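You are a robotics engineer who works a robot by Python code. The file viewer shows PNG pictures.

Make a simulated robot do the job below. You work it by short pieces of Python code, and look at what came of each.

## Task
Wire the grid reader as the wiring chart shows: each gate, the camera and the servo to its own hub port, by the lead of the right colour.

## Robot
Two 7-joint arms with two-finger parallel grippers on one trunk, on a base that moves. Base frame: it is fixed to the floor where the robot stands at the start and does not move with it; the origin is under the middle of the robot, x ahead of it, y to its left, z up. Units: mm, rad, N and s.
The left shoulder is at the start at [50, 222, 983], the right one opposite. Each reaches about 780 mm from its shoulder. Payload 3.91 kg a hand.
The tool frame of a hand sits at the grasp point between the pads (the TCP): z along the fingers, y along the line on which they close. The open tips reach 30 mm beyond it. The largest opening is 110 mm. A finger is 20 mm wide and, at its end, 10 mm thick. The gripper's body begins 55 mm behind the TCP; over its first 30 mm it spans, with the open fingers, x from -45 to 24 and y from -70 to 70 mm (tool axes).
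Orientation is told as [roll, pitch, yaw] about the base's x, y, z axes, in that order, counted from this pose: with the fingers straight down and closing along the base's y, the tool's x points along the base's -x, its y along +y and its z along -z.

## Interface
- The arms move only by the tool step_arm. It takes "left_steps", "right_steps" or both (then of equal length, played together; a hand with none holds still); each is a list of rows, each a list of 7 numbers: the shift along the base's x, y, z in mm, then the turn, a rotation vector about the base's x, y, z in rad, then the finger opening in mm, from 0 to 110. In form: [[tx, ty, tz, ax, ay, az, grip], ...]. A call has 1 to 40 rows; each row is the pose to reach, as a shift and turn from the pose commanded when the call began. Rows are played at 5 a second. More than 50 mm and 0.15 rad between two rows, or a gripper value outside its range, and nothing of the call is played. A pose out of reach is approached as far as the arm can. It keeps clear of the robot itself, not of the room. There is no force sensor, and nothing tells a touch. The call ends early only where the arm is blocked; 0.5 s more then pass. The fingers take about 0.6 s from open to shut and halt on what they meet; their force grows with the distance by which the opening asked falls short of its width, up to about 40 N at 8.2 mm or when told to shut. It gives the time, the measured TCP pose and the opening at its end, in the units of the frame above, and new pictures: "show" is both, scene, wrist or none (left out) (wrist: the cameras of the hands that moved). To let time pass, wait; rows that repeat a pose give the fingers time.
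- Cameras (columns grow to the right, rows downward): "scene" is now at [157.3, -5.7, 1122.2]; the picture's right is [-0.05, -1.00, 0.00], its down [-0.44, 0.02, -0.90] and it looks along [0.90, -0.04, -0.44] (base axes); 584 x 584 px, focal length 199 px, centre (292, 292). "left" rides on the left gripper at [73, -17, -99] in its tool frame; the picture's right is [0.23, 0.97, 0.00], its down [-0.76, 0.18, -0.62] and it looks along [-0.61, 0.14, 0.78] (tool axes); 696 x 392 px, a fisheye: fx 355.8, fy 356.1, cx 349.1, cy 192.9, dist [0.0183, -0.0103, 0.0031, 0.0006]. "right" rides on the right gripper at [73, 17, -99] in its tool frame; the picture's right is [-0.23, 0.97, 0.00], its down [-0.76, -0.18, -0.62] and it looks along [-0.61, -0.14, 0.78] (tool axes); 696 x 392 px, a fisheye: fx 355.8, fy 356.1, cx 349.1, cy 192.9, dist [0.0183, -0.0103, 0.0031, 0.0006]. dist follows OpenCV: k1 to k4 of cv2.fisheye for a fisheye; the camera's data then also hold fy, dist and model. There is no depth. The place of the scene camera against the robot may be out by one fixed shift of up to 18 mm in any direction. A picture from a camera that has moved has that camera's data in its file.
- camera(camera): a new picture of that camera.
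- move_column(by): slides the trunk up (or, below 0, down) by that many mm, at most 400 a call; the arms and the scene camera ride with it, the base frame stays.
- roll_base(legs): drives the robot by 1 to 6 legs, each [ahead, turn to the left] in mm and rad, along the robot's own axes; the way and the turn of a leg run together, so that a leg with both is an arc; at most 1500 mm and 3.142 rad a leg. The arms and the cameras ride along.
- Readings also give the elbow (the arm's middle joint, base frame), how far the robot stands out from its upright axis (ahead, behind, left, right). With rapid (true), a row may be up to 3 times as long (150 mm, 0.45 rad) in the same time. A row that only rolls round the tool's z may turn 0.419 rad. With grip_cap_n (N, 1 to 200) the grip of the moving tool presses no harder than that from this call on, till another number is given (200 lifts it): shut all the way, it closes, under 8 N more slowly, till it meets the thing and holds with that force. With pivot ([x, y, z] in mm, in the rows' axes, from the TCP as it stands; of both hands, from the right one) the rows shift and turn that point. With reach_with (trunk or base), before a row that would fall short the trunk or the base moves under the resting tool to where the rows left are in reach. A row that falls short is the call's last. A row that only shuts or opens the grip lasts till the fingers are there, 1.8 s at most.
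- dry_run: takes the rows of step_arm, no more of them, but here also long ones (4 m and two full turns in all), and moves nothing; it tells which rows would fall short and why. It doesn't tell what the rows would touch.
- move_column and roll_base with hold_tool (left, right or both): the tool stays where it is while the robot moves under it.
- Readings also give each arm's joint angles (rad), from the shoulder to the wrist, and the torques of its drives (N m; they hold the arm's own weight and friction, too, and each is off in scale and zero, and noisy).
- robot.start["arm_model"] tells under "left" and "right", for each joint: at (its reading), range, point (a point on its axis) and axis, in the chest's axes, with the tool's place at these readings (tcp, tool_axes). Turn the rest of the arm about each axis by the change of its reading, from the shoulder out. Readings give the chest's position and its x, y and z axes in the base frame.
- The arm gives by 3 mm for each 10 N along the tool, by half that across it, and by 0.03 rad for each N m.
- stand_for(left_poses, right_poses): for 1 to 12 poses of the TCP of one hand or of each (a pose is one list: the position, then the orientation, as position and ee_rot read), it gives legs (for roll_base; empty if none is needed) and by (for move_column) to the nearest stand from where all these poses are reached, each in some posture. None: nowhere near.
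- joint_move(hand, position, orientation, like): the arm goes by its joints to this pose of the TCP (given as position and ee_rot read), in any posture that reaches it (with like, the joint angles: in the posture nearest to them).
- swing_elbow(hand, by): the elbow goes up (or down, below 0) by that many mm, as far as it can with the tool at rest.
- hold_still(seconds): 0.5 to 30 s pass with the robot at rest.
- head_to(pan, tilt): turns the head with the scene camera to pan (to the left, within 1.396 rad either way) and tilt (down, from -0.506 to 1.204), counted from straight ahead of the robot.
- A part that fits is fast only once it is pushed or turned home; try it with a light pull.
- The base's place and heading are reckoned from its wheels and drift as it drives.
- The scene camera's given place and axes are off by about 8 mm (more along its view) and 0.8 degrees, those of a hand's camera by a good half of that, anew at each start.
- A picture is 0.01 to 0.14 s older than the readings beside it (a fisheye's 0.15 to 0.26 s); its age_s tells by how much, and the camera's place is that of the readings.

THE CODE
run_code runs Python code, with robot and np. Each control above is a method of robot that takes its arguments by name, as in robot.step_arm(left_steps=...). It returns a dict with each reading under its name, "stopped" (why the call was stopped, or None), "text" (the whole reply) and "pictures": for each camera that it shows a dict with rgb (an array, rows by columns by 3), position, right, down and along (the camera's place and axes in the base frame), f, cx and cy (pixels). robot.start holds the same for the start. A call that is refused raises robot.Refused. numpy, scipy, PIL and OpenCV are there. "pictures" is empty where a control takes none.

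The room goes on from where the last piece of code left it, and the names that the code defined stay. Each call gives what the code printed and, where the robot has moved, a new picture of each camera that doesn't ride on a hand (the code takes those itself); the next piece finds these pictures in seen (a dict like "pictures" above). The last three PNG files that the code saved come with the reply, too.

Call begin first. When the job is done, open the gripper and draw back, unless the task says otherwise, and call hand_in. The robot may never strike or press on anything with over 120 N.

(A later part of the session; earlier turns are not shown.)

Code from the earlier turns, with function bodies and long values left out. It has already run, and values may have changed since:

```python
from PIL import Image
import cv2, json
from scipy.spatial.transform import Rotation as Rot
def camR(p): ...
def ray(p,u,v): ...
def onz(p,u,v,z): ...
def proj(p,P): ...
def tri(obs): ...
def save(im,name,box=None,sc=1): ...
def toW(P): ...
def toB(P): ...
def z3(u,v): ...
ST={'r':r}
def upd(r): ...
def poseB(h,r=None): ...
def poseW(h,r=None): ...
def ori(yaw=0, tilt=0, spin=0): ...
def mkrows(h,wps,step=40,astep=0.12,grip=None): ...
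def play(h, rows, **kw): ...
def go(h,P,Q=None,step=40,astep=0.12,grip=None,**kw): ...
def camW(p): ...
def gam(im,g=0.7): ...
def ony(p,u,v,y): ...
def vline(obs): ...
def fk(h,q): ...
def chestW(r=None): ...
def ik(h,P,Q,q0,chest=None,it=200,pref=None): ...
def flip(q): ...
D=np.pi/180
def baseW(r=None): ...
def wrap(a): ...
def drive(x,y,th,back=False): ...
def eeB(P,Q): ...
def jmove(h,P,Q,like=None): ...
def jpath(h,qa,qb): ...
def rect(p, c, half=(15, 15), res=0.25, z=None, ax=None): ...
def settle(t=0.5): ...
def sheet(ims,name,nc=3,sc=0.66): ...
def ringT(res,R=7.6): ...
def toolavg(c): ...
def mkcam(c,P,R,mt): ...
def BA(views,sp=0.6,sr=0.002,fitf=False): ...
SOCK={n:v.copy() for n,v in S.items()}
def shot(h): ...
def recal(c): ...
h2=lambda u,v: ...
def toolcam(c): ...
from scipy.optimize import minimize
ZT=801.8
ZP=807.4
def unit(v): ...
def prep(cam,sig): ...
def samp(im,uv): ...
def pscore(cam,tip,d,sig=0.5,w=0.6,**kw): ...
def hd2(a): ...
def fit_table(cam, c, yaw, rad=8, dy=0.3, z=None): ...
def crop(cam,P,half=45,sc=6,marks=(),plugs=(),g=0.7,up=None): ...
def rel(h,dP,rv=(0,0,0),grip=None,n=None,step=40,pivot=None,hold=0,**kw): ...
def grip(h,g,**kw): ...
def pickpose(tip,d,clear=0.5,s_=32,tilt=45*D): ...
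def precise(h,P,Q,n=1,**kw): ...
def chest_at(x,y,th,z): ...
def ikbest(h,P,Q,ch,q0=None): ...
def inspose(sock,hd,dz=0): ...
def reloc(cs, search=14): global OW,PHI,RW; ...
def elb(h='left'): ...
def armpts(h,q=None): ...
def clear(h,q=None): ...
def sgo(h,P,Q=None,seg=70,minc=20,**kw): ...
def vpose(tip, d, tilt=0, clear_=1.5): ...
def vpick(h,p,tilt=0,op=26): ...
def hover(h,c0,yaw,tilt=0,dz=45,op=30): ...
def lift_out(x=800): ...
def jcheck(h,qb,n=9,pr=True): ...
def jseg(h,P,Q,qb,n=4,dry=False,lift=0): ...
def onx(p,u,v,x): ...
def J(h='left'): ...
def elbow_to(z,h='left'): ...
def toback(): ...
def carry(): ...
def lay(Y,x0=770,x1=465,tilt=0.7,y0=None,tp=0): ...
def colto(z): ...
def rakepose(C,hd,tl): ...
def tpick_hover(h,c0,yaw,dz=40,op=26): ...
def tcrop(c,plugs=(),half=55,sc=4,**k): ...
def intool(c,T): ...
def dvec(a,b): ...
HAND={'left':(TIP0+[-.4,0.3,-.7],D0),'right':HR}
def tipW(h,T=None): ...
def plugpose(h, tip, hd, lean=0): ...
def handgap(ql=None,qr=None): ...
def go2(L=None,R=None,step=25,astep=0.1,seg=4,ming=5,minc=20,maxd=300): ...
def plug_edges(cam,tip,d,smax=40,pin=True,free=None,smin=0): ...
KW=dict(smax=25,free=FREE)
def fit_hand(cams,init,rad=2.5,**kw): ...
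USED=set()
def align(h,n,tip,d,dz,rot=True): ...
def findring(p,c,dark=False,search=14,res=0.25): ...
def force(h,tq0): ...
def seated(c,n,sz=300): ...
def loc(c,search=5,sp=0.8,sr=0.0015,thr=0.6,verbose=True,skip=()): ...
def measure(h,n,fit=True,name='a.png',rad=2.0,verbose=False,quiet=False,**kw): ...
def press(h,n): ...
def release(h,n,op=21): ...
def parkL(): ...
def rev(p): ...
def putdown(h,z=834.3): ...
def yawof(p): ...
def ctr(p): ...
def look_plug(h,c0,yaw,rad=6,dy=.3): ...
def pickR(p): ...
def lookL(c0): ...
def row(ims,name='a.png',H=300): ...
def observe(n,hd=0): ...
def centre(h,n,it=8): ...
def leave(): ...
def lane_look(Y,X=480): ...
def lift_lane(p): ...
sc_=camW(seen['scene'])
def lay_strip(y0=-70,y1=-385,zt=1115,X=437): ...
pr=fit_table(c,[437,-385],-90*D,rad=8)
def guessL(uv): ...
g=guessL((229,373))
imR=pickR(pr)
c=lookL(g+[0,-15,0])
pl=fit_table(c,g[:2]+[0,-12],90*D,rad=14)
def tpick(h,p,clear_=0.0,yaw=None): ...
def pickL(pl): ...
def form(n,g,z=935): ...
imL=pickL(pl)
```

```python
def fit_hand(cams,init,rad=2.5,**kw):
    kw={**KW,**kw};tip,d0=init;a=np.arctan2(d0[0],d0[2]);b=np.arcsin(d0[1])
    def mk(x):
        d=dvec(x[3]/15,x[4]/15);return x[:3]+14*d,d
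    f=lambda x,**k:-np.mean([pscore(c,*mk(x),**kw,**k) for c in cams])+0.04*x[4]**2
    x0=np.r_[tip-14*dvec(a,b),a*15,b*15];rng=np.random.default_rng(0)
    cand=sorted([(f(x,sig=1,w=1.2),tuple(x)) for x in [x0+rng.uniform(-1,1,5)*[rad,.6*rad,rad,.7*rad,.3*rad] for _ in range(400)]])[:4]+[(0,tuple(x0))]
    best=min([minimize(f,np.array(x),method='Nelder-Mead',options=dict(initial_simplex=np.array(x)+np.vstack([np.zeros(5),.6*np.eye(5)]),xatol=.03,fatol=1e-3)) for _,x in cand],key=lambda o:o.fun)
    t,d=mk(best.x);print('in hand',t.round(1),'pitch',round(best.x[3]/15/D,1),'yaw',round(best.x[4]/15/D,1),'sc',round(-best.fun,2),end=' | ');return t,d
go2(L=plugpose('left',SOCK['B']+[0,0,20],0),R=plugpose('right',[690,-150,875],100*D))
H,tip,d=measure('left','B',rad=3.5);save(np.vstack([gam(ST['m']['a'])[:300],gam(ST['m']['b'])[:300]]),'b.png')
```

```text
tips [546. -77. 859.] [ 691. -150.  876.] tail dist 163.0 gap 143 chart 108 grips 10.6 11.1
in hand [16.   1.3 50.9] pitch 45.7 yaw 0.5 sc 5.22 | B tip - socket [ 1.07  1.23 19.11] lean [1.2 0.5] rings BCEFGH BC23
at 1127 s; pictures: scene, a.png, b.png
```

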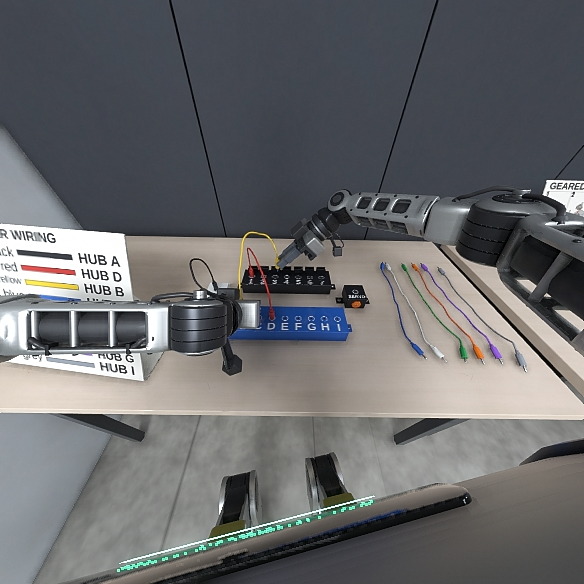

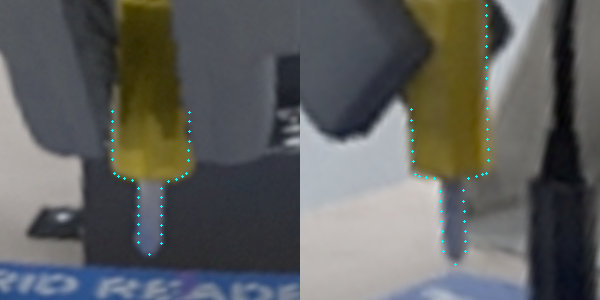

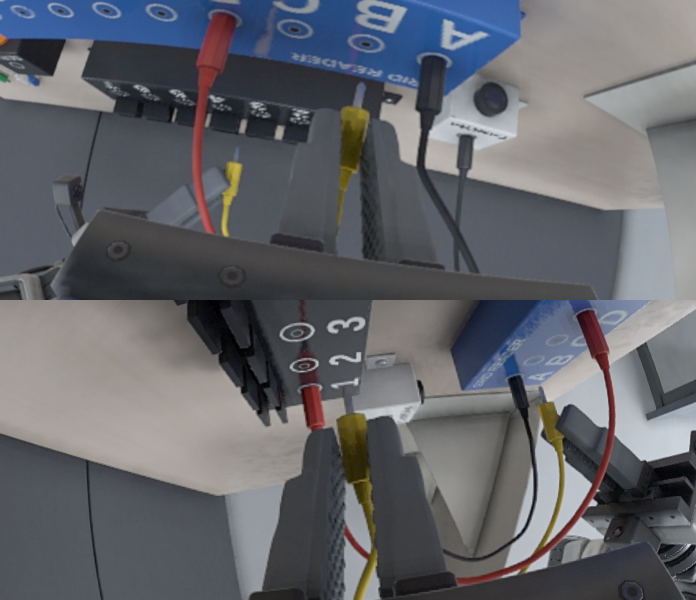

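```python
HAND['left']=H;align('left','B',tip,d,4)
assert centre('left','B')
press('left','B');release('left','B',op=19);imA=np.array(Image.open('a.png'));save(imA,'b.png')
observe('2',0)
go2(R=plugpose('right',SOCK['2']+[-3,-8,30],88*D));go2(R=plugpose('right',SOCK['2']+[-2,-2,20],86*D))
H,tip,d=measure('right','2',rad=3.5)
```

```text
in hand [16.   1.  51.1] pitch 45.0 yaw -0.3 sc 5.08 | B tip - socket [-0.15  0.04  3.88] lean [ 1.  -0.3] rings BCEFGH C23
  cmd -5.0 tip [ 0.5 -0.5 -3.8] lean [ 0.8 -0.8] F [ 0.6 -1.5  2.5] CEFGH
  cmd -15.0 tip [ 0.2 -0.4 -9.8] lean [ 1.4 -0.6] F [-1.2  0.2 10.5] CEFG
  cmd -17.5 tip [  0.2  -0.3 -12.9] lean [ 1.3 -0.7] F [-0.2 -0.   8.7] CEF
  cmd -20.0 tip [  0.3  -0.2 -14.1] lean [ 1.5 -0.7] F [-1.5  0.3 12. ] CEF
  cmd -22.5 tip [  0.3  -0.1 -14.1] lean [ 1.8 -0.7] F [-2.1  0.8 16.1] CEF
  cmd -12.0 tip [  0.1  -0.1 -14.1] lean [ 0.4 -0.7] F [ 0.3 -0.8 -6.4] CEF
tips [510. -76. 849.] [ 692. -150.  875.] tail dist 198.0 gap 176 chart 117 grips 19.3 11.1
tips [ 502. -119.  876.] [ 690. -149.  876.] tail dist 184.0 gap 148 chart 107 grips 19.3 11.1
tips [ 502. -119.  876.] [ 708. -113.  871.] tail dist 199.0 gap 134 chart 108 grips 109.6 11.1
tips [ 502. -119.  876.] [ 706. -106.  860.] tail dist 197.0 gap 126 chart 108 grips 109.6 11.1
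in hand [17.5 -0.1 50. ] pitch 47.9 yaw 0.9 sc 4.83 | 2 tip - socket [-1.67 -2.18 19.48] lean [-0.8 -1. ] rings 2 CEFGHIs
at 1145 s; pictures: scene, b.png, a.png
```

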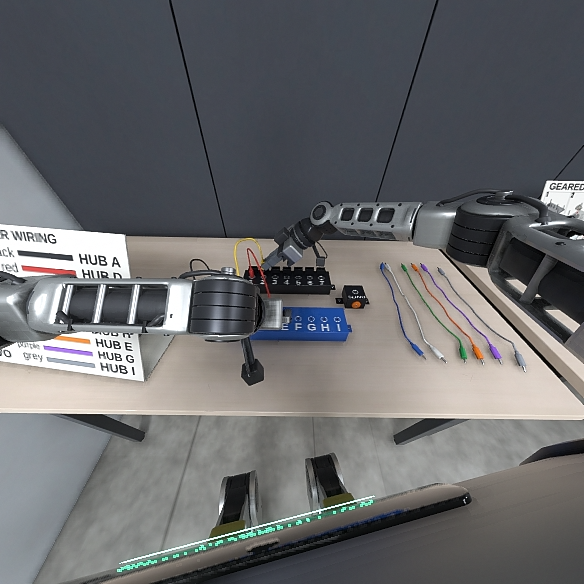

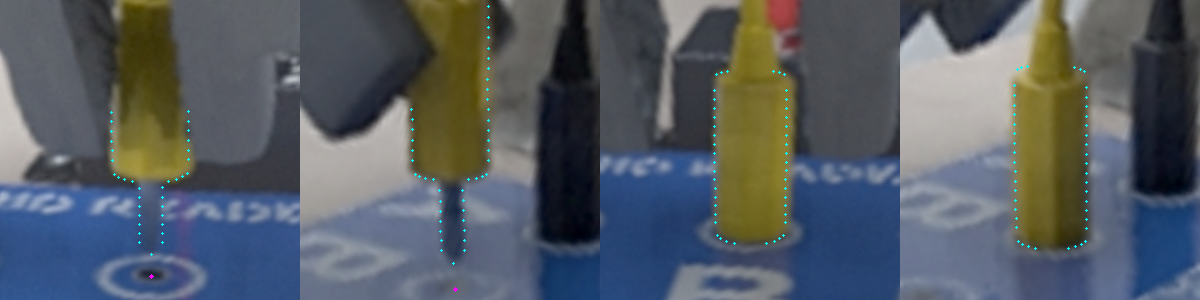

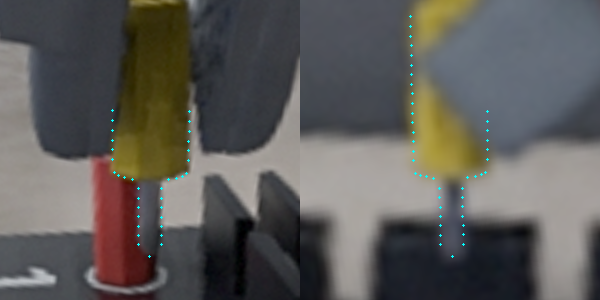

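```python
HAND['right']=H;align('right','2',tip,d,4)
assert centre('right','2')
press('right','2');release('right','2',op=16);save(np.array(Image.open('a.png')),'b.png')
leave()
c=lane_look(-503)
p=fit_table(c,[478,-505],-160*D,rad=14,dy=.45)
row([gam(c)[:300],crop(c,ctr(p),50,3,plugs=[p])])
```

```text
in hand [16.9 -0.4 51. ] pitch 46.6 yaw 0.4 sc 4.49 | 2 tip - socket [0.73 0.71 2.96] lean [0.3 1.3] rings 23 CEFGHIs
in hand [16.5 -0.4 51.5] pitch 45.9 yaw 0.5 sc 4.57 | 2 tip - socket [-0.19  0.96  3.07] lean [0.3 2. ] rings 23 CEFGHIs
in hand [16.1 -0.4 52. ] pitch 44.7 yaw 0.5 sc 4.38 | 2 tip - socket [-0.19  0.51  3.43] lean [0.3 2.4] rings 23 CEFGHIs
in hand [17.1 -0.1 51. ] pitch 47.5 yaw 1.3 sc 4.31 | 2 tip - socket [-0.7  -0.63  2.41] lean [-1.1 -2.2] rings 23 CEFGHIs
in hand [16.5 -0.4 51.6] pitch 46.1 yaw 0.5 sc 4.46 | 2 tip - socket [ 0.28 -0.91  3.62] lean [0.6 0.4] rings 23 CEFGHIs
in hand [16.6 -0.3 51.4] pitch 46.0 yaw 0.9 sc 4.22 | 2 tip - socket [0.24 0.49 3.46] lean [0.3 0.6] rings 23 CEFGHIs
  cmd -5.0 tip [ 0.2  1.4 -4.5] lean [0.3 0.7] F [-0.5 -0.1  2.8] 3
  cmd -15.0 tip [ 0.2  1.2 -9.8] lean [0.3 1.3] F [-1.8 -1.8  9.2] 34
  cmd -17.5 tip [  0.2   0.9 -10.3] lean [0.3 1.3] F [-2.5 -2.2 11.7] 34
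  cmd -20.0 tip [  0.4   1.4 -14.5] lean [0.3 1.3] F [-1.9 -2.  10.3] 34
  cmd -22.5 tip [  0.4   1.4 -14.4] lean [0.3 1.4] F [-2.4 -2.3 12.9] 34
  cmd -25.0 tip [  0.5   1.5 -14.5] lean [0.5 1.7] F [-1.8 -3.  17.5] 34
  cmd -12.0 tip [  0.5   1.4 -14.6] lean [0.4 0.6] F [ 2.8  2.8 -2.9] 34
plug centre [ 484.136 -501.108] yaw deg -158.0 score 4.98
at 1183 s; pictures: scene, b.png, a.png
```

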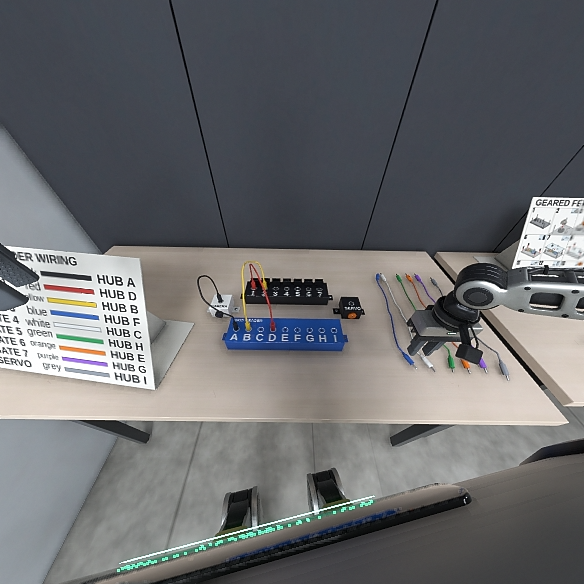

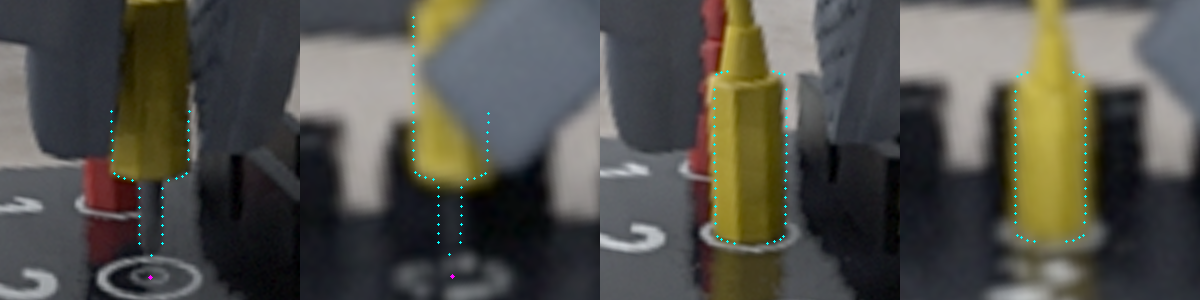

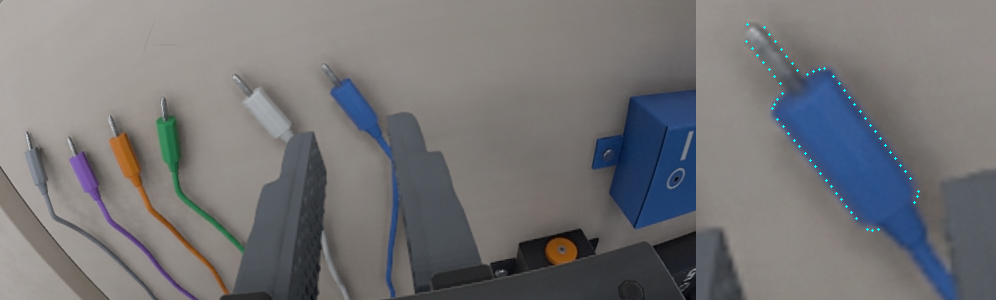

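```python
lift_lane(p);sc1=shot('scene')
c=lay_strip(X=430);pr=fit_table(c,[430,-385],-90*D,rad=10,dy=.45)
row([sc1['rgb'][150:450,60:560],gam(c)[:300,150:600],crop(c,ctr(pr),50,3,plugs=[pr])])
```

```text
gap 10.6 err [ 1.647  0.941 -0.7  ] (531, 452)
[1.93, 0.4, -1.447, 1.995, 1.824, -1.086, 0.278] 120
plug centre [ 431.195 -383.351] yaw deg -61.7 score 4.95
at 1221 s; pictures: scene, a.png
```

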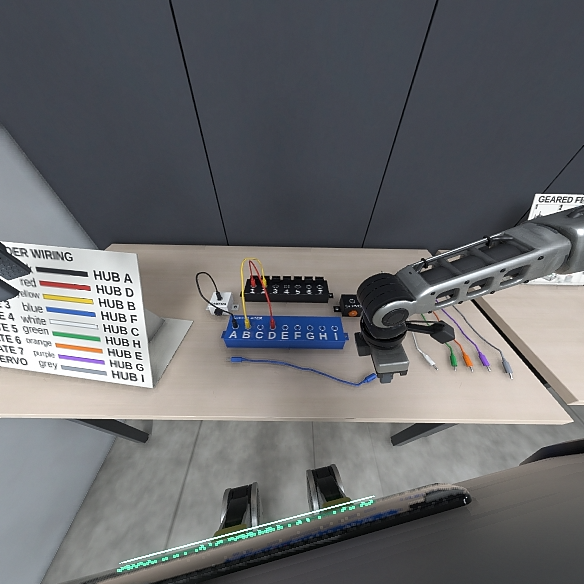

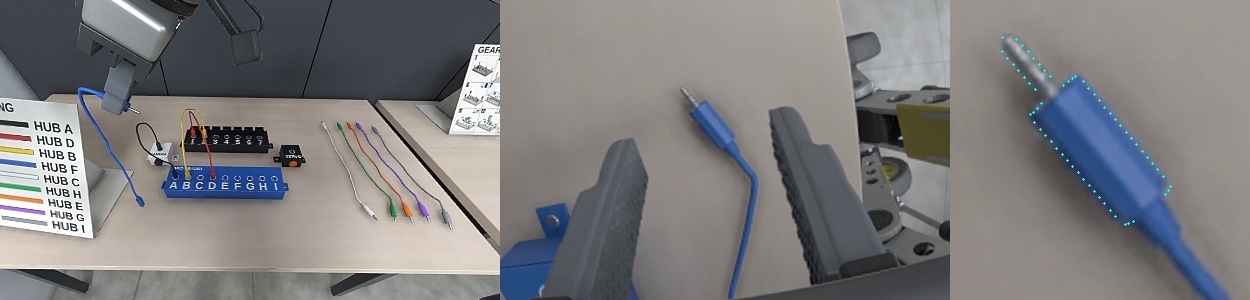

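```python
sgo('right',[440,-210,930],ori(90*D,0),seg=110,grip=60);settle();c=loc(shot('right'),skip=USED)
def topview(c,c0,half,res=0.5,z=ZT+2,grid=50):
    im=gam(rect(c,[c0[0],c0[1],z],half,res)).copy()
    for X in range(int(np.ceil((c0[0]-half[0])/grid))*grid,int(c0[0]+half[0])+1,grid):
        v=int((c0[0]+half[0]-X)/res);cv2.line(im,(0,v),(8,v),(255,0,0),1);cv2.putText(im,str(X),(10,v+4),0,.4,(255,0,0),1)
        for Y in range(int(np.ceil((c0[1]-half[1])/grid))*grid,int(c0[1]+half[1])+1,grid):
            u=int((c0[1]+half[1]-Y)/res);cv2.drawMarker(im,(u,v),(255,0,0),0,5)
    for Y in range(int(np.ceil((c0[1]-half[1])/grid))*grid,int(c0[1]+half[1])+1,grid):
        cv2.putText(im,str(Y),(int((c0[1]+half[1]-Y)/res)-15,12),0,.4,(255,0,0),1)
    return im
save(topview(c,[440,-150],(80,140),0.3),'a.png')
```

```text
loc right EFGH3456 [ 0.13  -0.211  0.661] [-0.777 -0.601  0.058] max px 0.1
at 1223 s; pictures: scene, a.png
```

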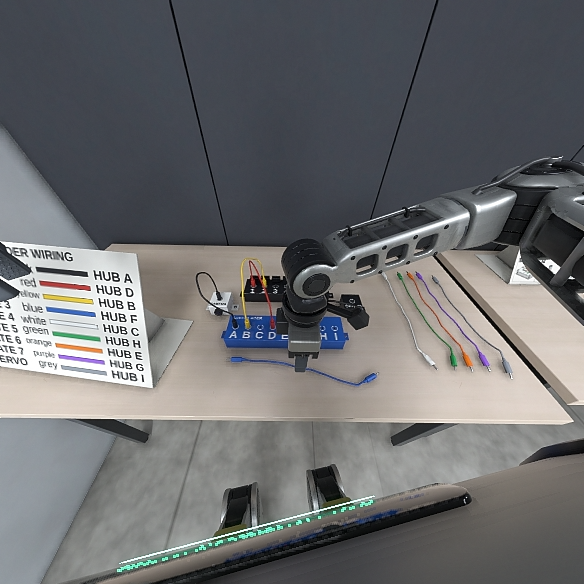

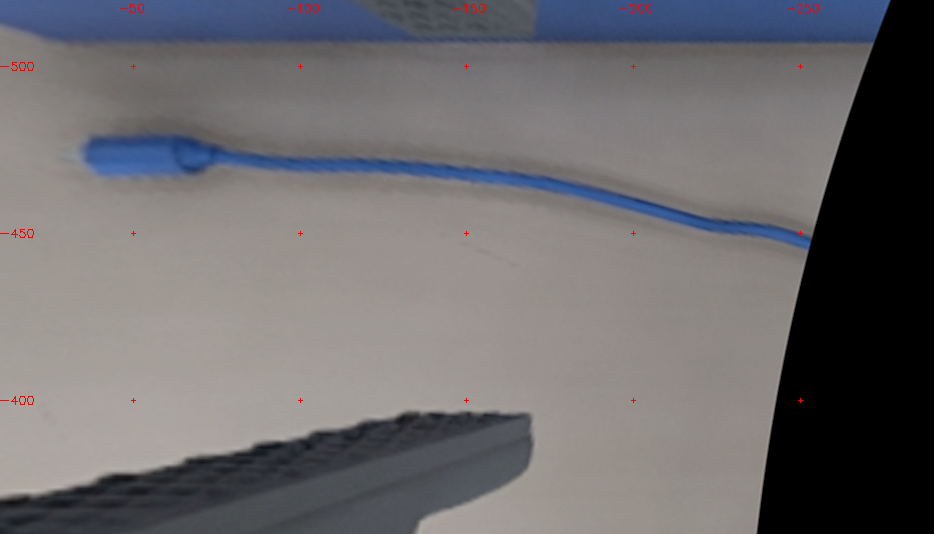

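```python
def cable_move(h,c0,hd,dP,dyaw=0):
    Q=ori(hd,0);P=np.array([c0[0],c0[1],ZT+30.3])
    sgo(h,P+[-8,0,50],Q,grip=18);go(h,P+[0,0,12],Q);settle();rel(h,P-poseW(h)[0],n=2,hold=1)
    print('gap',grip(h,0,hold=1,grip_cap_n=10)[h+'_finger_gap'])
    rel(h,[0,0,2],n=1);rel(h,dP,[0,0,dyaw],step=8,hold=1);rel(h,[0,0,-1.5],n=1)
    grip(h,18,grip_cap_n=200);rel(h,[0,0,60],step=25)
cable_move('right',[465,-172],81*D,[-37,-5,0],4*D)
sgo('right',[415,-385,895],ori(90*D,-0.3),grip=50,seg=110);settle();c=loc(shot('right'),skip=USED)
pr=fit_table(c,[410,-388],-62*D,rad=20,dy=.3)
row([gam(c)[:300,150:600],crop(c,ctr(pr),50,3,plugs=[pr])])
```

```text
gap 3.1
loc right s [-0.097  0.17  -0.097] [0.031 0.098 0.141] max px 0.01
plug centre [ 431.51 -385.78] yaw deg -41.7 score 4.99
at 1235 s; pictures: scene, a.png
```

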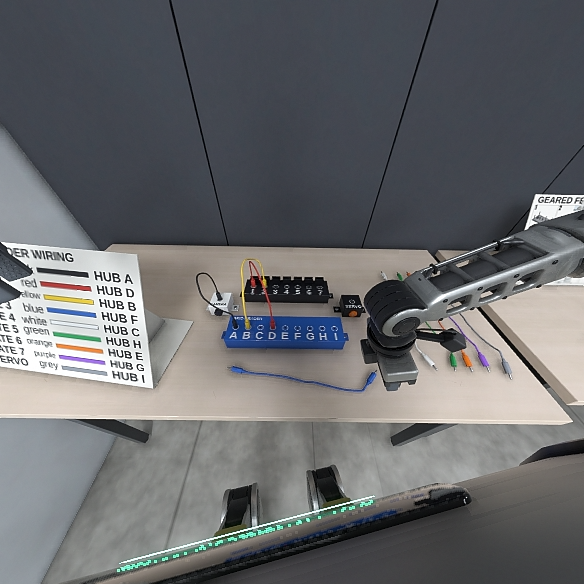

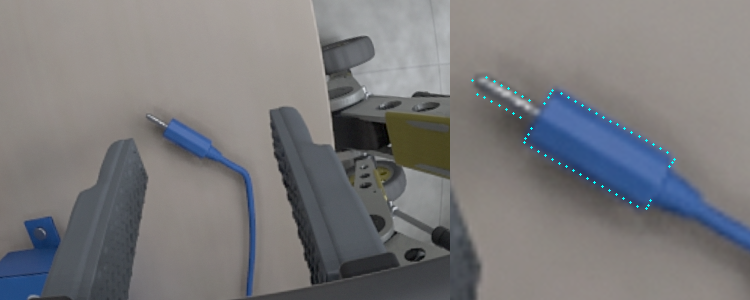

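```python
g=guessL((237,370));print(g)
P,Q=pickpose(*pr);print(ik('right',P+[0,0,40],Q,J('right')))
def pickR(p):
    p,c=tpick_hover('right',ctr(p),yawof(p));print(J('right'));im=tpick('right',p);P=ctr(p);y=yawof(p)
    sgo('right',[max(P[0],430),P[1]+5,860],ori(0.5*(wrap(y+np.pi)+np.pi/2),-0.4));sgo('right',[440,P[1]-8,868],ori(90*D,0));return im
imR=pickR(pr)
c=lookL([435,-75]);pl=fit_table(c,[435,-75],80*D,rad=18)
row([imR,gam(c)[:300,100:600],crop(c,ctr(pl),50,3,plugs=[pl])])
```

```text
[461.264 -54.456 807.4  ]
(array([ 1.507,  0.325, -2.458,  2.391,  0.841, -1.84 ,  0.07 ]), np.float64(0.04029739651102365), np.float64(4.3569660139000215e-05), array([ 502.347, -442.31 , 1159.034]))
plug centre [ 431.832 -385.528] yaw deg -42.5 score 4.92
[1.52, 0.325, -2.459, 2.407, 0.845, -1.843, 0.075]
plug centre [ 432.093 -385.488] yaw deg -42.3 score 4.66
pre-close err [-0.414 -0.86   0.778]
gap 11.2
plug centre [425.835 -80.303] yaw deg 89.4 score 1.34
at 1255 s; pictures: scene, a.png
```

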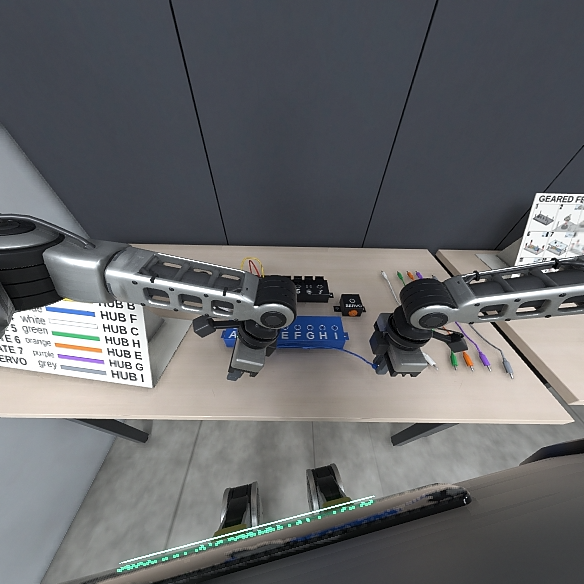

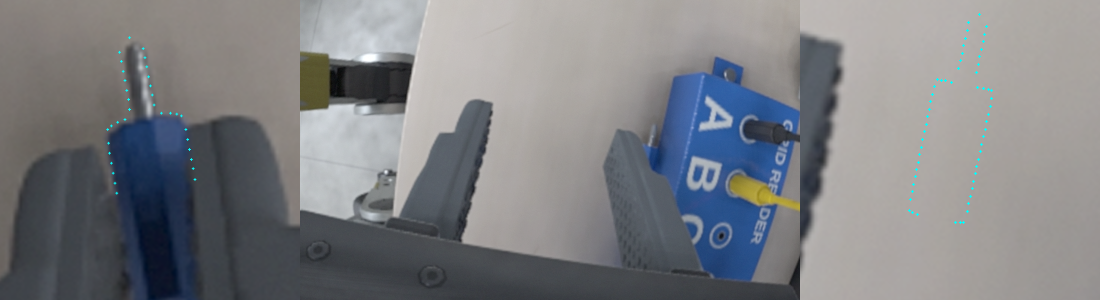

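```python
grip('left',90);ims=[]
for hd in(115,135):
    sgo('right',[438,-395,865],ori(hd*D,-0.2));settle(1);c=loc(shot('left'),skip=USED,verbose=False);ims.append(topview(c,[440,-90],(80,70),0.4,ZP))
row(ims,H=400)
```

```text
at 1261 s; pictures: scene, a.png
```

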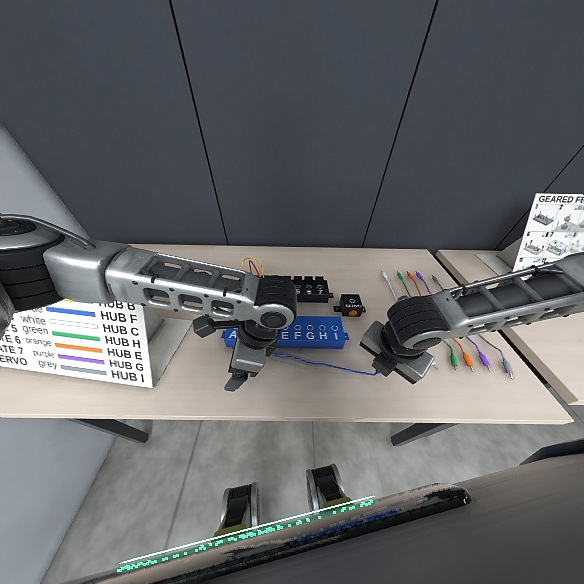

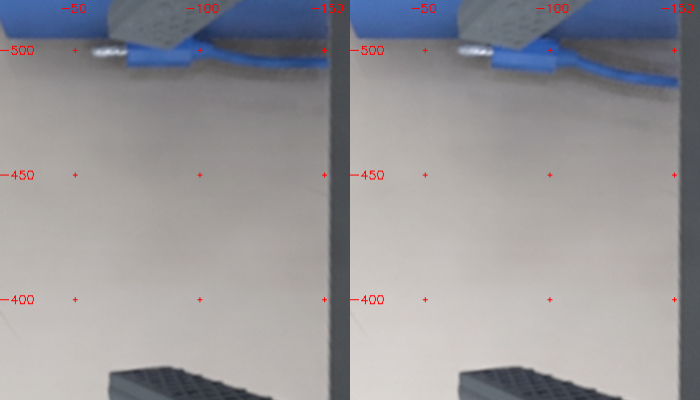

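```python
sgo('left',[410,-30,960],ori(-80*D,0),seg=110,grip=30);sgo('left',[390,110,1110],ori(-60*D,0.1),seg=110)
sgo('right',[430,-370,930],ori(95*D,-0.5),step=20);sgo('right',[420,-270,1070],ori(90*D,-0.3),step=20);sgo('right',[410,-160,1170],ori(90*D,0),step=20)
sgo('right',[410,-75,1175],ori(90*D,0),step=20);settle(5)
cl=shot('left');cr=shot('right');sc1=shot('scene');print(handgap(),ST['r']['right_finger_gap'])
save(np.vstack([gam(cl)[:300],gam(cr)[:300]]),'a.png')
```

```text
91 11.2
at 1284 s; pictures: scene, a.png
```

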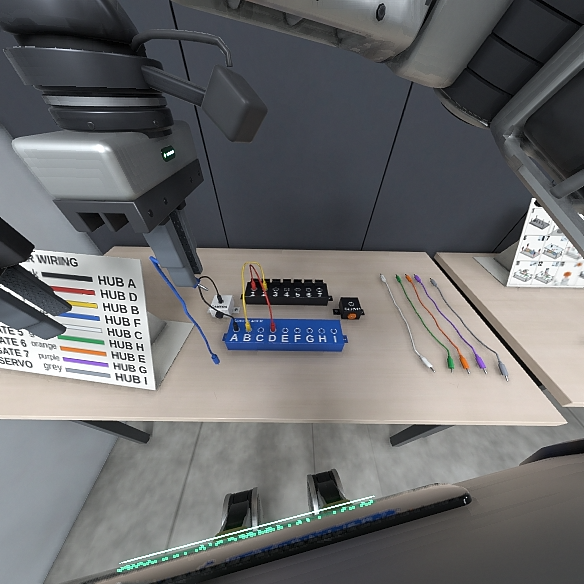

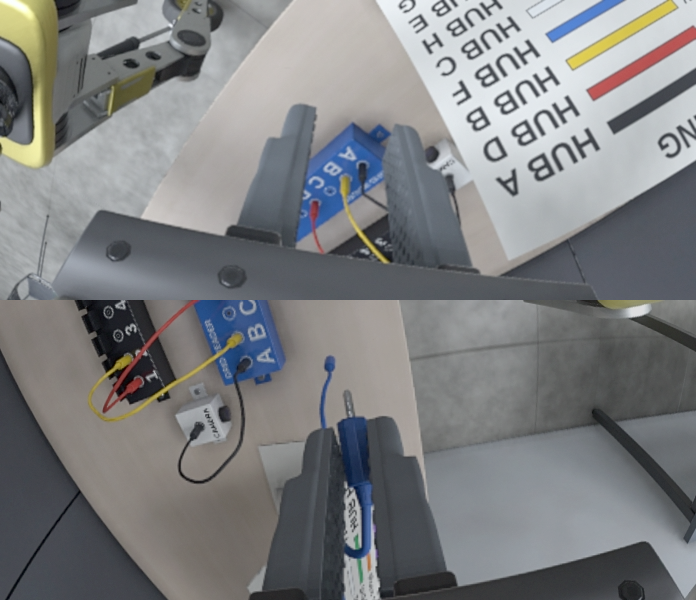

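```python
print(tri([(cr,330,60),(sc1,217,363)]))
tc=toolcam(cr);C0=np.array([-6.5,-0.4,27.])
for pt in(60,70,80,90):
    d=dvec(pt*D,0);print(pt,proj(tc,C0+32.5*d),proj(tc,C0+18.5*d),proj(tc,C0-7.5*d),proj(tc,C0-15.5*d))
save(gam(cr),'a.png',(290,70,420,270),4)
```

```text
(array([437.141, -38.321, 910.763]), [array([0.8, 1.4]), array([ 0.9, -0.1])])
60 [341.757  81.388] [348.976 116.815] [362.252 183.291] [366.193 203.364]
70 [339.988  80.433] [348.157 117.123] [362.448 182.552] [366.52  201.494]
80 [338.671  82.11 ] [347.629 118.943] [362.522 181.283] [366.604 198.613]
90 [337.917  86.718] [347.431 122.323] [362.477 179.532] [366.454 194.846]
at 1284 s; pictures: a.png
```

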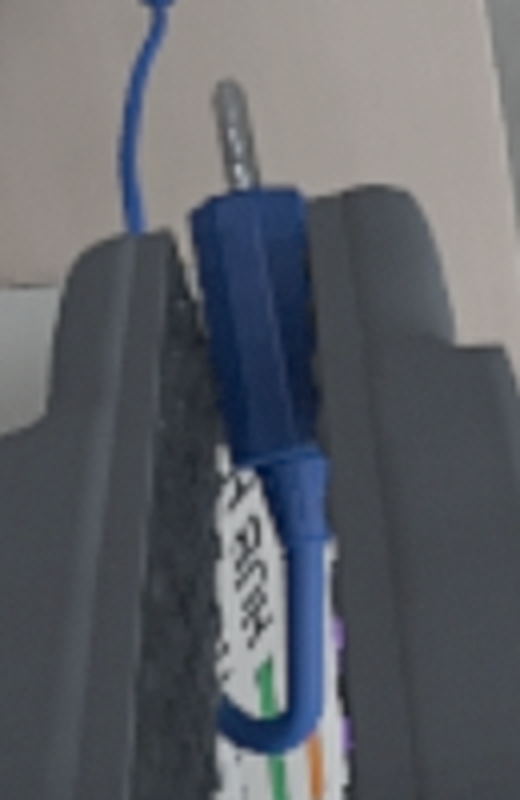

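```python
W=[([398,-70,1095],ori(90*D,0)),([398,-95,1068],ori(90*D,0)),([400,-160,1040],ori(92*D,-0.1)),([405,-240,995],ori(95*D,-0.2)),([412,-310,945],ori(100*D,-0.3)),([420,-370,895],ori(100*D,-0.3)),([430,-405,865],ori(100*D,-0.2))]
play('right',mkrows('right',W,step=15));settle(1)
c=lookL([425,-75]);save(topview(c,[430,-80],(80,90),0.35,ZP),'a.png')
```

```text
at 1298 s; pictures: scene, a.png
```

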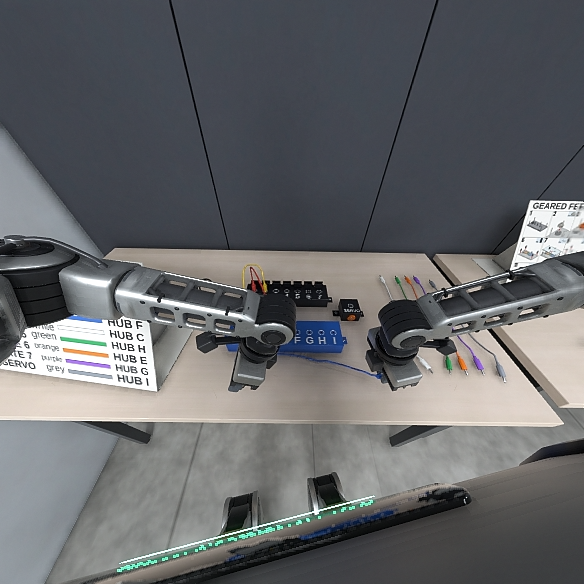

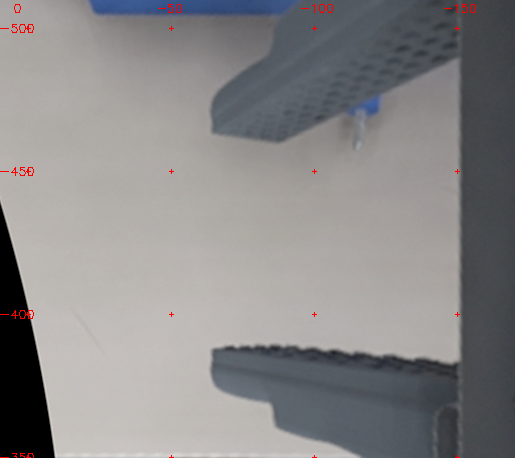

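```python
sgo('left',[440,-110,930],ori(-50*D,0),seg=110,grip=30);sgo('left',[470,-117,885],ori(0,0.05),seg=110);settle()
c=loc(shot('left'),skip=USED);p=fit_table(c,[484,-117],178*D,rad=8)
row([gam(c)[:300],crop(c,ctr(p),50,3,plugs=[p])])
```

```text
loc left CEFGHIs [-0.362 -0.475  0.848] [-0.106 -0.038  0.803] max px 0.06
plug centre [ 484.176 -118.498] yaw deg 172.7 score 4.97
at 1305 s; pictures: scene, a.png
```

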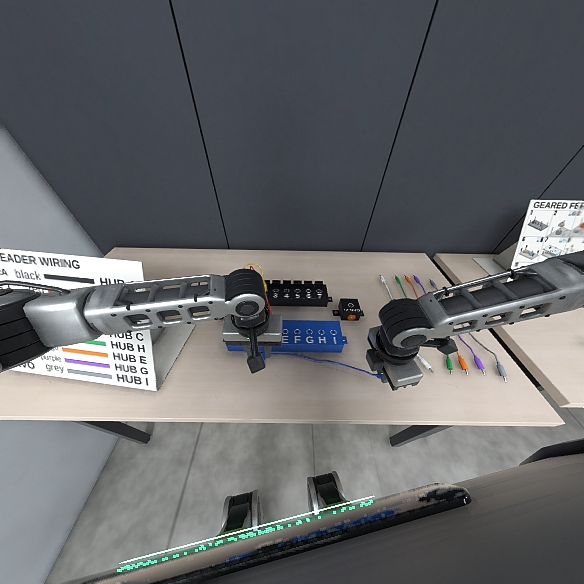

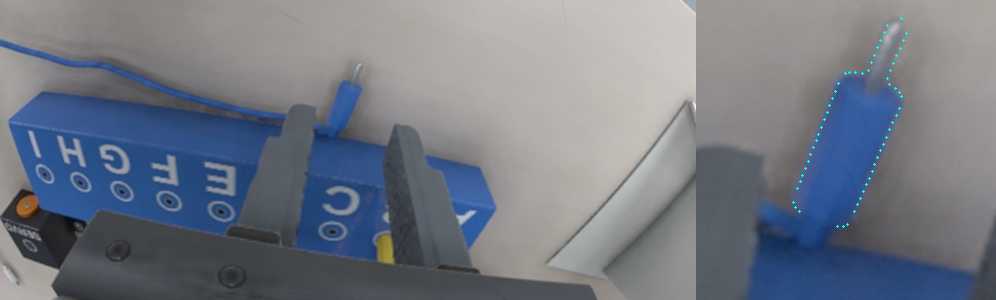

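```python
def straighten(h,p,to,hd):
    vpick(h,(p[0]+3*p[1],p[1]),op=21);assert 9.5<ST['r'][h+'_finger_gap']<12.5
    P,Q=poseW(h);sgo(h,[min(P[0],445),P[1],848],Q,step=15);sgo(h,[to[0],to[1],848],ori(hd,0),step=15);putdown(h)
straighten('left',p,[425,-82],-90*D)
sgo('left',[422,-92,895],ori(-90*D,-0.45),grip=50);settle();c=loc(shot('left'),skip=USED)
pl=fit_table(c,[425,-85],90*D,rad=10,dy=.45)
row([gam(c)[:300,100:600],crop(c,ctr(pl),50,3,plugs=[pl])])
```

```text
gap 11.0 err [1.842 0.062 2.7  ] (87, 466)
loc left C3 [0.625 0.381 0.321] [ 0.067 -0.18  -0.057] max px 0.02
plug centre [434.33  -89.692] yaw deg 89.1 score 2.88
at 1320 s; pictures: scene, a.png
```

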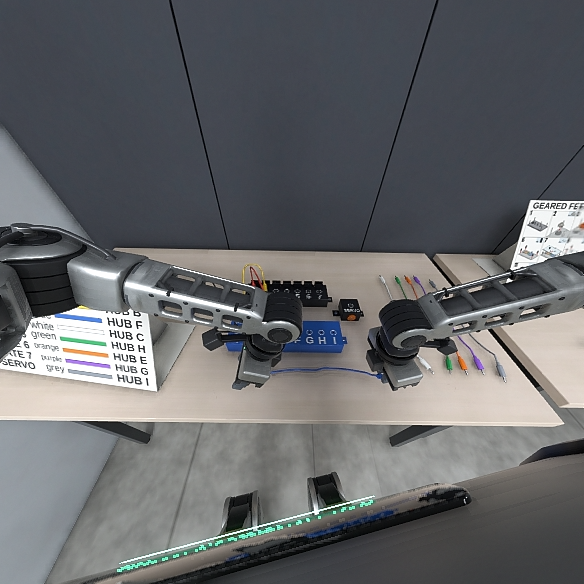

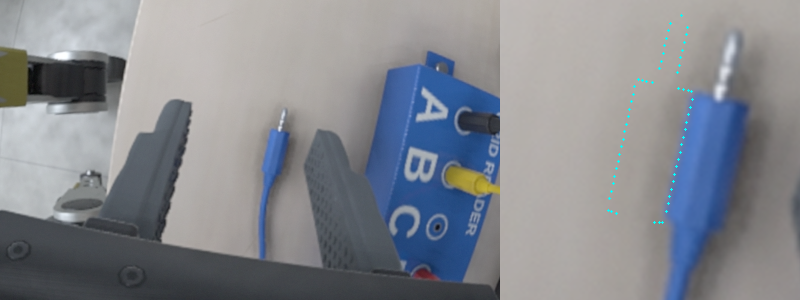

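```python
pl=fit_table(c,[446,-91],89*D,rad=4,dy=.15)
imL=pickL(pl)
form('F','3',z=905)
go2(L=plugpose('left',SOCK['F']+[0,0,45],0),R=plugpose('right',[660,-290,885],100*D))
go2(L=plugpose('left',SOCK['F']+[0,0,20],0),R=plugpose('right',[660,-290,872],100*D))
H,tip,d=measure('left','F',rad=3.5);row([imL]+ST['m']['ims'])
```

```text
plug centre [445.803 -89.736] yaw deg 88.9 score 5.31
yaw 88.92729428202018 used 88.11042854671034
plug centre [446.217 -90.415] yaw deg 89.6 score 5.46
plug centre [446.294 -90.313] yaw deg 89.3 score 5.61
pre-close err [-0.576  0.181  0.939]
gap 10.8
tips [ 436. -128.  832.] [ 447. -420.  829.] tail dist 223.0 gap 161 chart 110 grips 10.8 11.2
tips [ 446. -163.  882.] [ 480. -397.  893.] tail dist 201.0 gap 179 chart 131 grips 10.3 11.2
tips [ 495. -208.  906.] [ 590. -374.  905.] tail dist 192.0 gap 157 chart 99 grips 10.3 11.2
tips [ 548. -209.  881.] [ 660. -290.  884.] tail dist 138.0 gap 121 chart 70 grips 10.3 11.2
tips [ 547. -209.  862.] [ 661. -289.  873.] tail dist 140.0 gap 122 chart 70 grips 10.3 11.2
in hand [15.7 -0.1 51. ] pitch 45.5 yaw -1.4 sc 4.93 | F tip - socket [ 0.81  0.09 21.26] lean [ 1.6 -1.7] rings CEFGHIs FGH34567
at 1341 s; pictures: scene, a.png
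```

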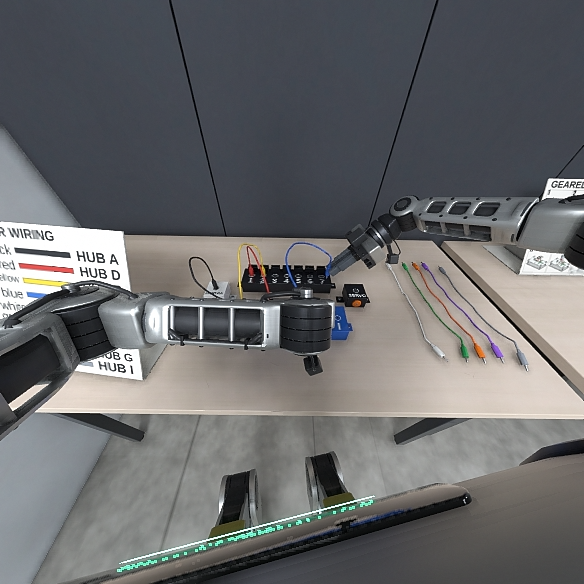

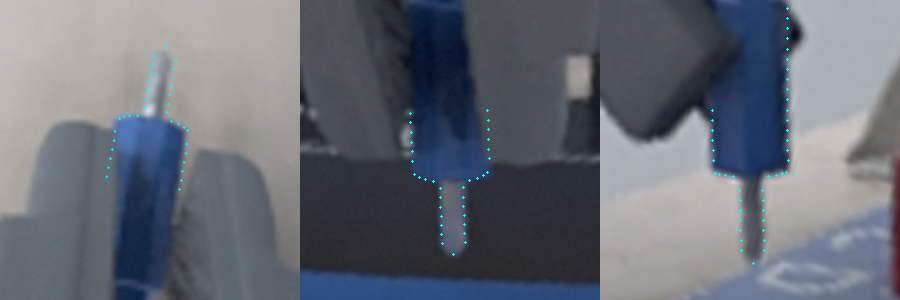

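```python
def centre(h,n,it=8,fit=False):
    for i in range(it):
        H,tip,d=measure(h,n,fit=fit);HAND[h]=H;e=tip-SOCK[n]
        if np.hypot(*e[:2])<(0.65 if i<2 else 0.9) and np.hypot(*d[:2])<2*D and e[2]<5: return True
        t=tip.copy()
        if np.hypot(*e[:2])<1.6: t[:2]=SOCK[n][:2]+0.6*e[:2]
        dd=d if np.hypot(*d[:2])>3*D else unit(d*0.7+0.3*np.array([0,0,-1.]))
        align(h,n,t,dd,3,rot=np.hypot(*d[:2])>1.2*D)
    return False
def plug_in(h,n,op):
    m=ST['m'];HAND[h]=m['H'];align(h,n,m['tip'],m['d'],4)
    assert centre(h,n)
    press(h,n);release(h,n,op=op);save(np.array(Image.open('a.png')),'b.png')
def to_gate(g,hd=86*D,yobs=None):
    P,R=poseW('left');go2(L=([min(P[0],485),P[1],P[2]+8],R))
    go2(L=([485,np.clip(SOCK[g][1]-15,-290,-60) if yobs is None else yobs,925],ori(0,0.62)));grip('left',110)
    t=tipW('right')[0];S_=SOCK[g]
    go2(R=plugpose('right',[S_[0]-8,min(S_[1]-40,0.5*(t[1]+S_[1])),max(t[2],875)],90*D))
    go2(R=plugpose('right',S_+[-3,-4,32],hd));go2(R=plugpose('right',S_+[-2,-2,22],hd))
    measure('right',g,rad=3.5)
plug_in('left','F',19)
to_gate('3',yobs=-175)
```

```text
F tip - socket [ 0.28 -0.11  3.97] lean [-0.3  0.2] rings CEFGHI FH34567
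  cmd -5.0 tip [ 0.3 -0.1 -3.8] lean [-0.2  0.2] F [-0.2  0.5  2.5] CEGHI
  cmd -15.0 tip [ 1.5 -0.1 -9.8] lean [0.5 0.1] F [-1.3  1.8 10.8] CEGHI
  cmd -17.5 tip [  1.6   0.  -12.4] lean [0.5 0.1] F [-0.9  1.8 10.1] CEGHI
  cmd -20.0 tip [  1.4   0.1 -14. ] lean [0.6 0.2] F [-0.5  3.1 10.8] CEGHI
  cmd -22.5 tip [  1.6   0.1 -14. ] lean [1.  0.2] F [-1.3  4.  16.6] CEGHI
  cmd -12.0 tip [  0.8   0.2 -14. ] lean [-0.6  0.1] F [-0.4 -0.4 -6.3] CEGHI
tips [ 511. -209.  853.] [ 661. -289.  871.] tail dist 171.0 gap 150 chart 70 grips 18.2 11.2
tips [ 502. -175.  874.] [ 661. -289.  871.] tail dist 190.0 gap 163 chart 72 grips 18.2 11.2
tips [ 502. -175.  874.] [ 700. -215.  876.] tail dist 194.0 gap 145 chart 72 grips 109.7 11.2
tips [ 502. -175.  874.] [ 705. -144.  871.] tail dist 197.0 gap 126 chart 72 grips 109.7 11.2
tips [ 502. -174.  874.] [ 705. -143.  861.] tail dist 197.0 gap 124 chart 72 grips 109.7 11.2
in hand [15.4 -0.3 50.4] pitch 46.3 yaw 0.7 sc 4.43 | 3 tip - socket [-2.29 -1.67 22.99] lean [-0.9  0.8] rings C3 CEGHIs
at 1360 s; pictures: scene, b.png, a.png
```

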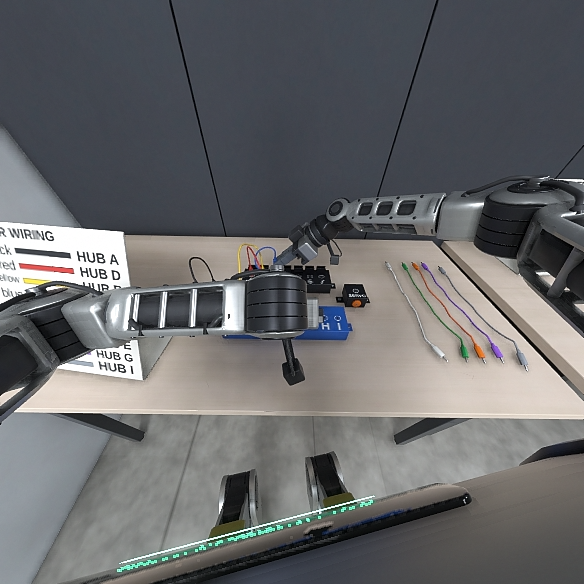

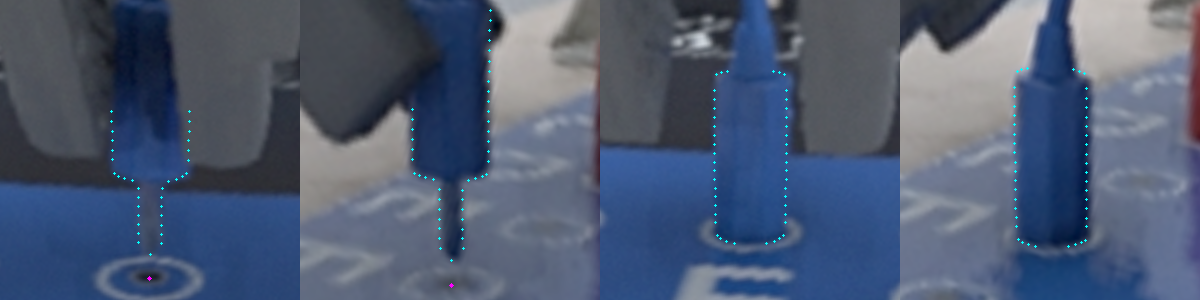

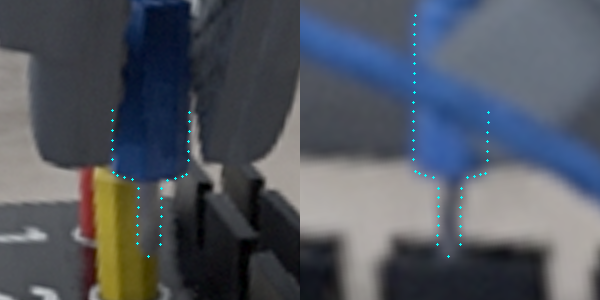

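```python
save(np.vstack([gam(ST['m']['a'])[:300],gam(ST['m']['b'])[:300]]),'b.png',sc=1.5)
```

```text
at 1360 s; pictures: b.png
```

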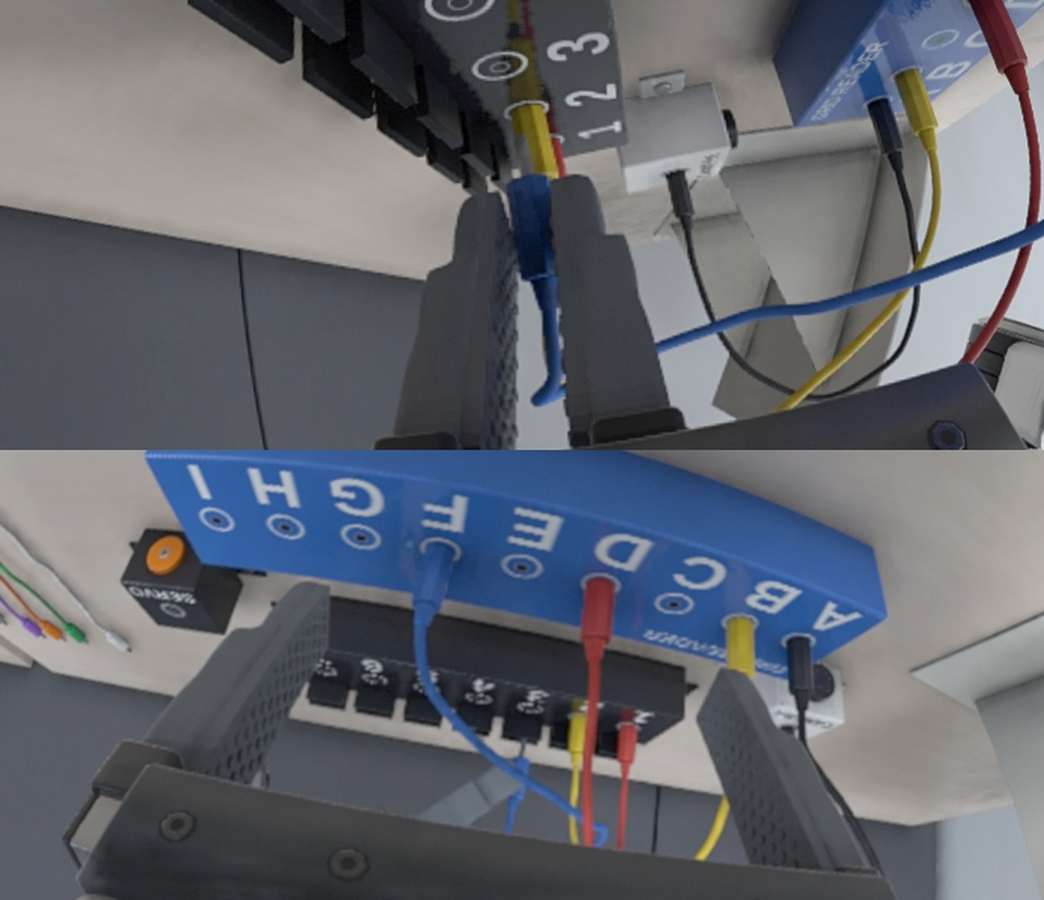

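```python
plug_in('right','3',16)
leave()
c=lane_look(-548,X=475)
p=fit_table(c,[475,-548],-158*D,rad=14,dy=.3)
row([gam(c)[:300],crop(c,ctr(p),50,3,plugs=[p])])
```

```text
3 tip - socket [0.91 0.57 3.76] lean [ 0.1 -0. ] rings C34 CEGHIs
3 tip - socket [-0.07 -0.77  2.65] lean [ 0.1 -0. ] rings C34 CEGHIs
3 tip - socket [-0.03  0.44  3.6 ] lean [0.1 0. ] rings C34 CEGHIs
  cmd -5.0 tip [ 0.1  0.8 -4.4] lean [0.1 0.2] F [-1.4 -0.9  2.5] 4
  cmd -15.0 tip [ 0.   0.2 -9.3] lean [0.1 0.5] F [-3.2 -2.1  9. ] 45
  cmd -17.5 tip [  0.2   0.4 -10.1] lean [0.1 0.6] F [-3.9 -2.4 11.5] 45
  cmd -20.0 tip [  0.1   0.4 -14. ] lean [0.1 0.5] F [-2.1 -1.7  9.3] 45
  cmd -22.5 tip [  0.3   0.7 -14.1] lean [0.1 0.7] F [-4.5 -4.5 14.5] 45
  cmd -12.0 tip [  0.2   0.7 -14.1] lean [ 0.  -0.3] F [ 0.9  0.1 -5.2] 45
plug centre [ 477.107 -545.624] yaw deg -159.5 score 3.79
at 1393 s; pictures: scene, b.png, a.png
```

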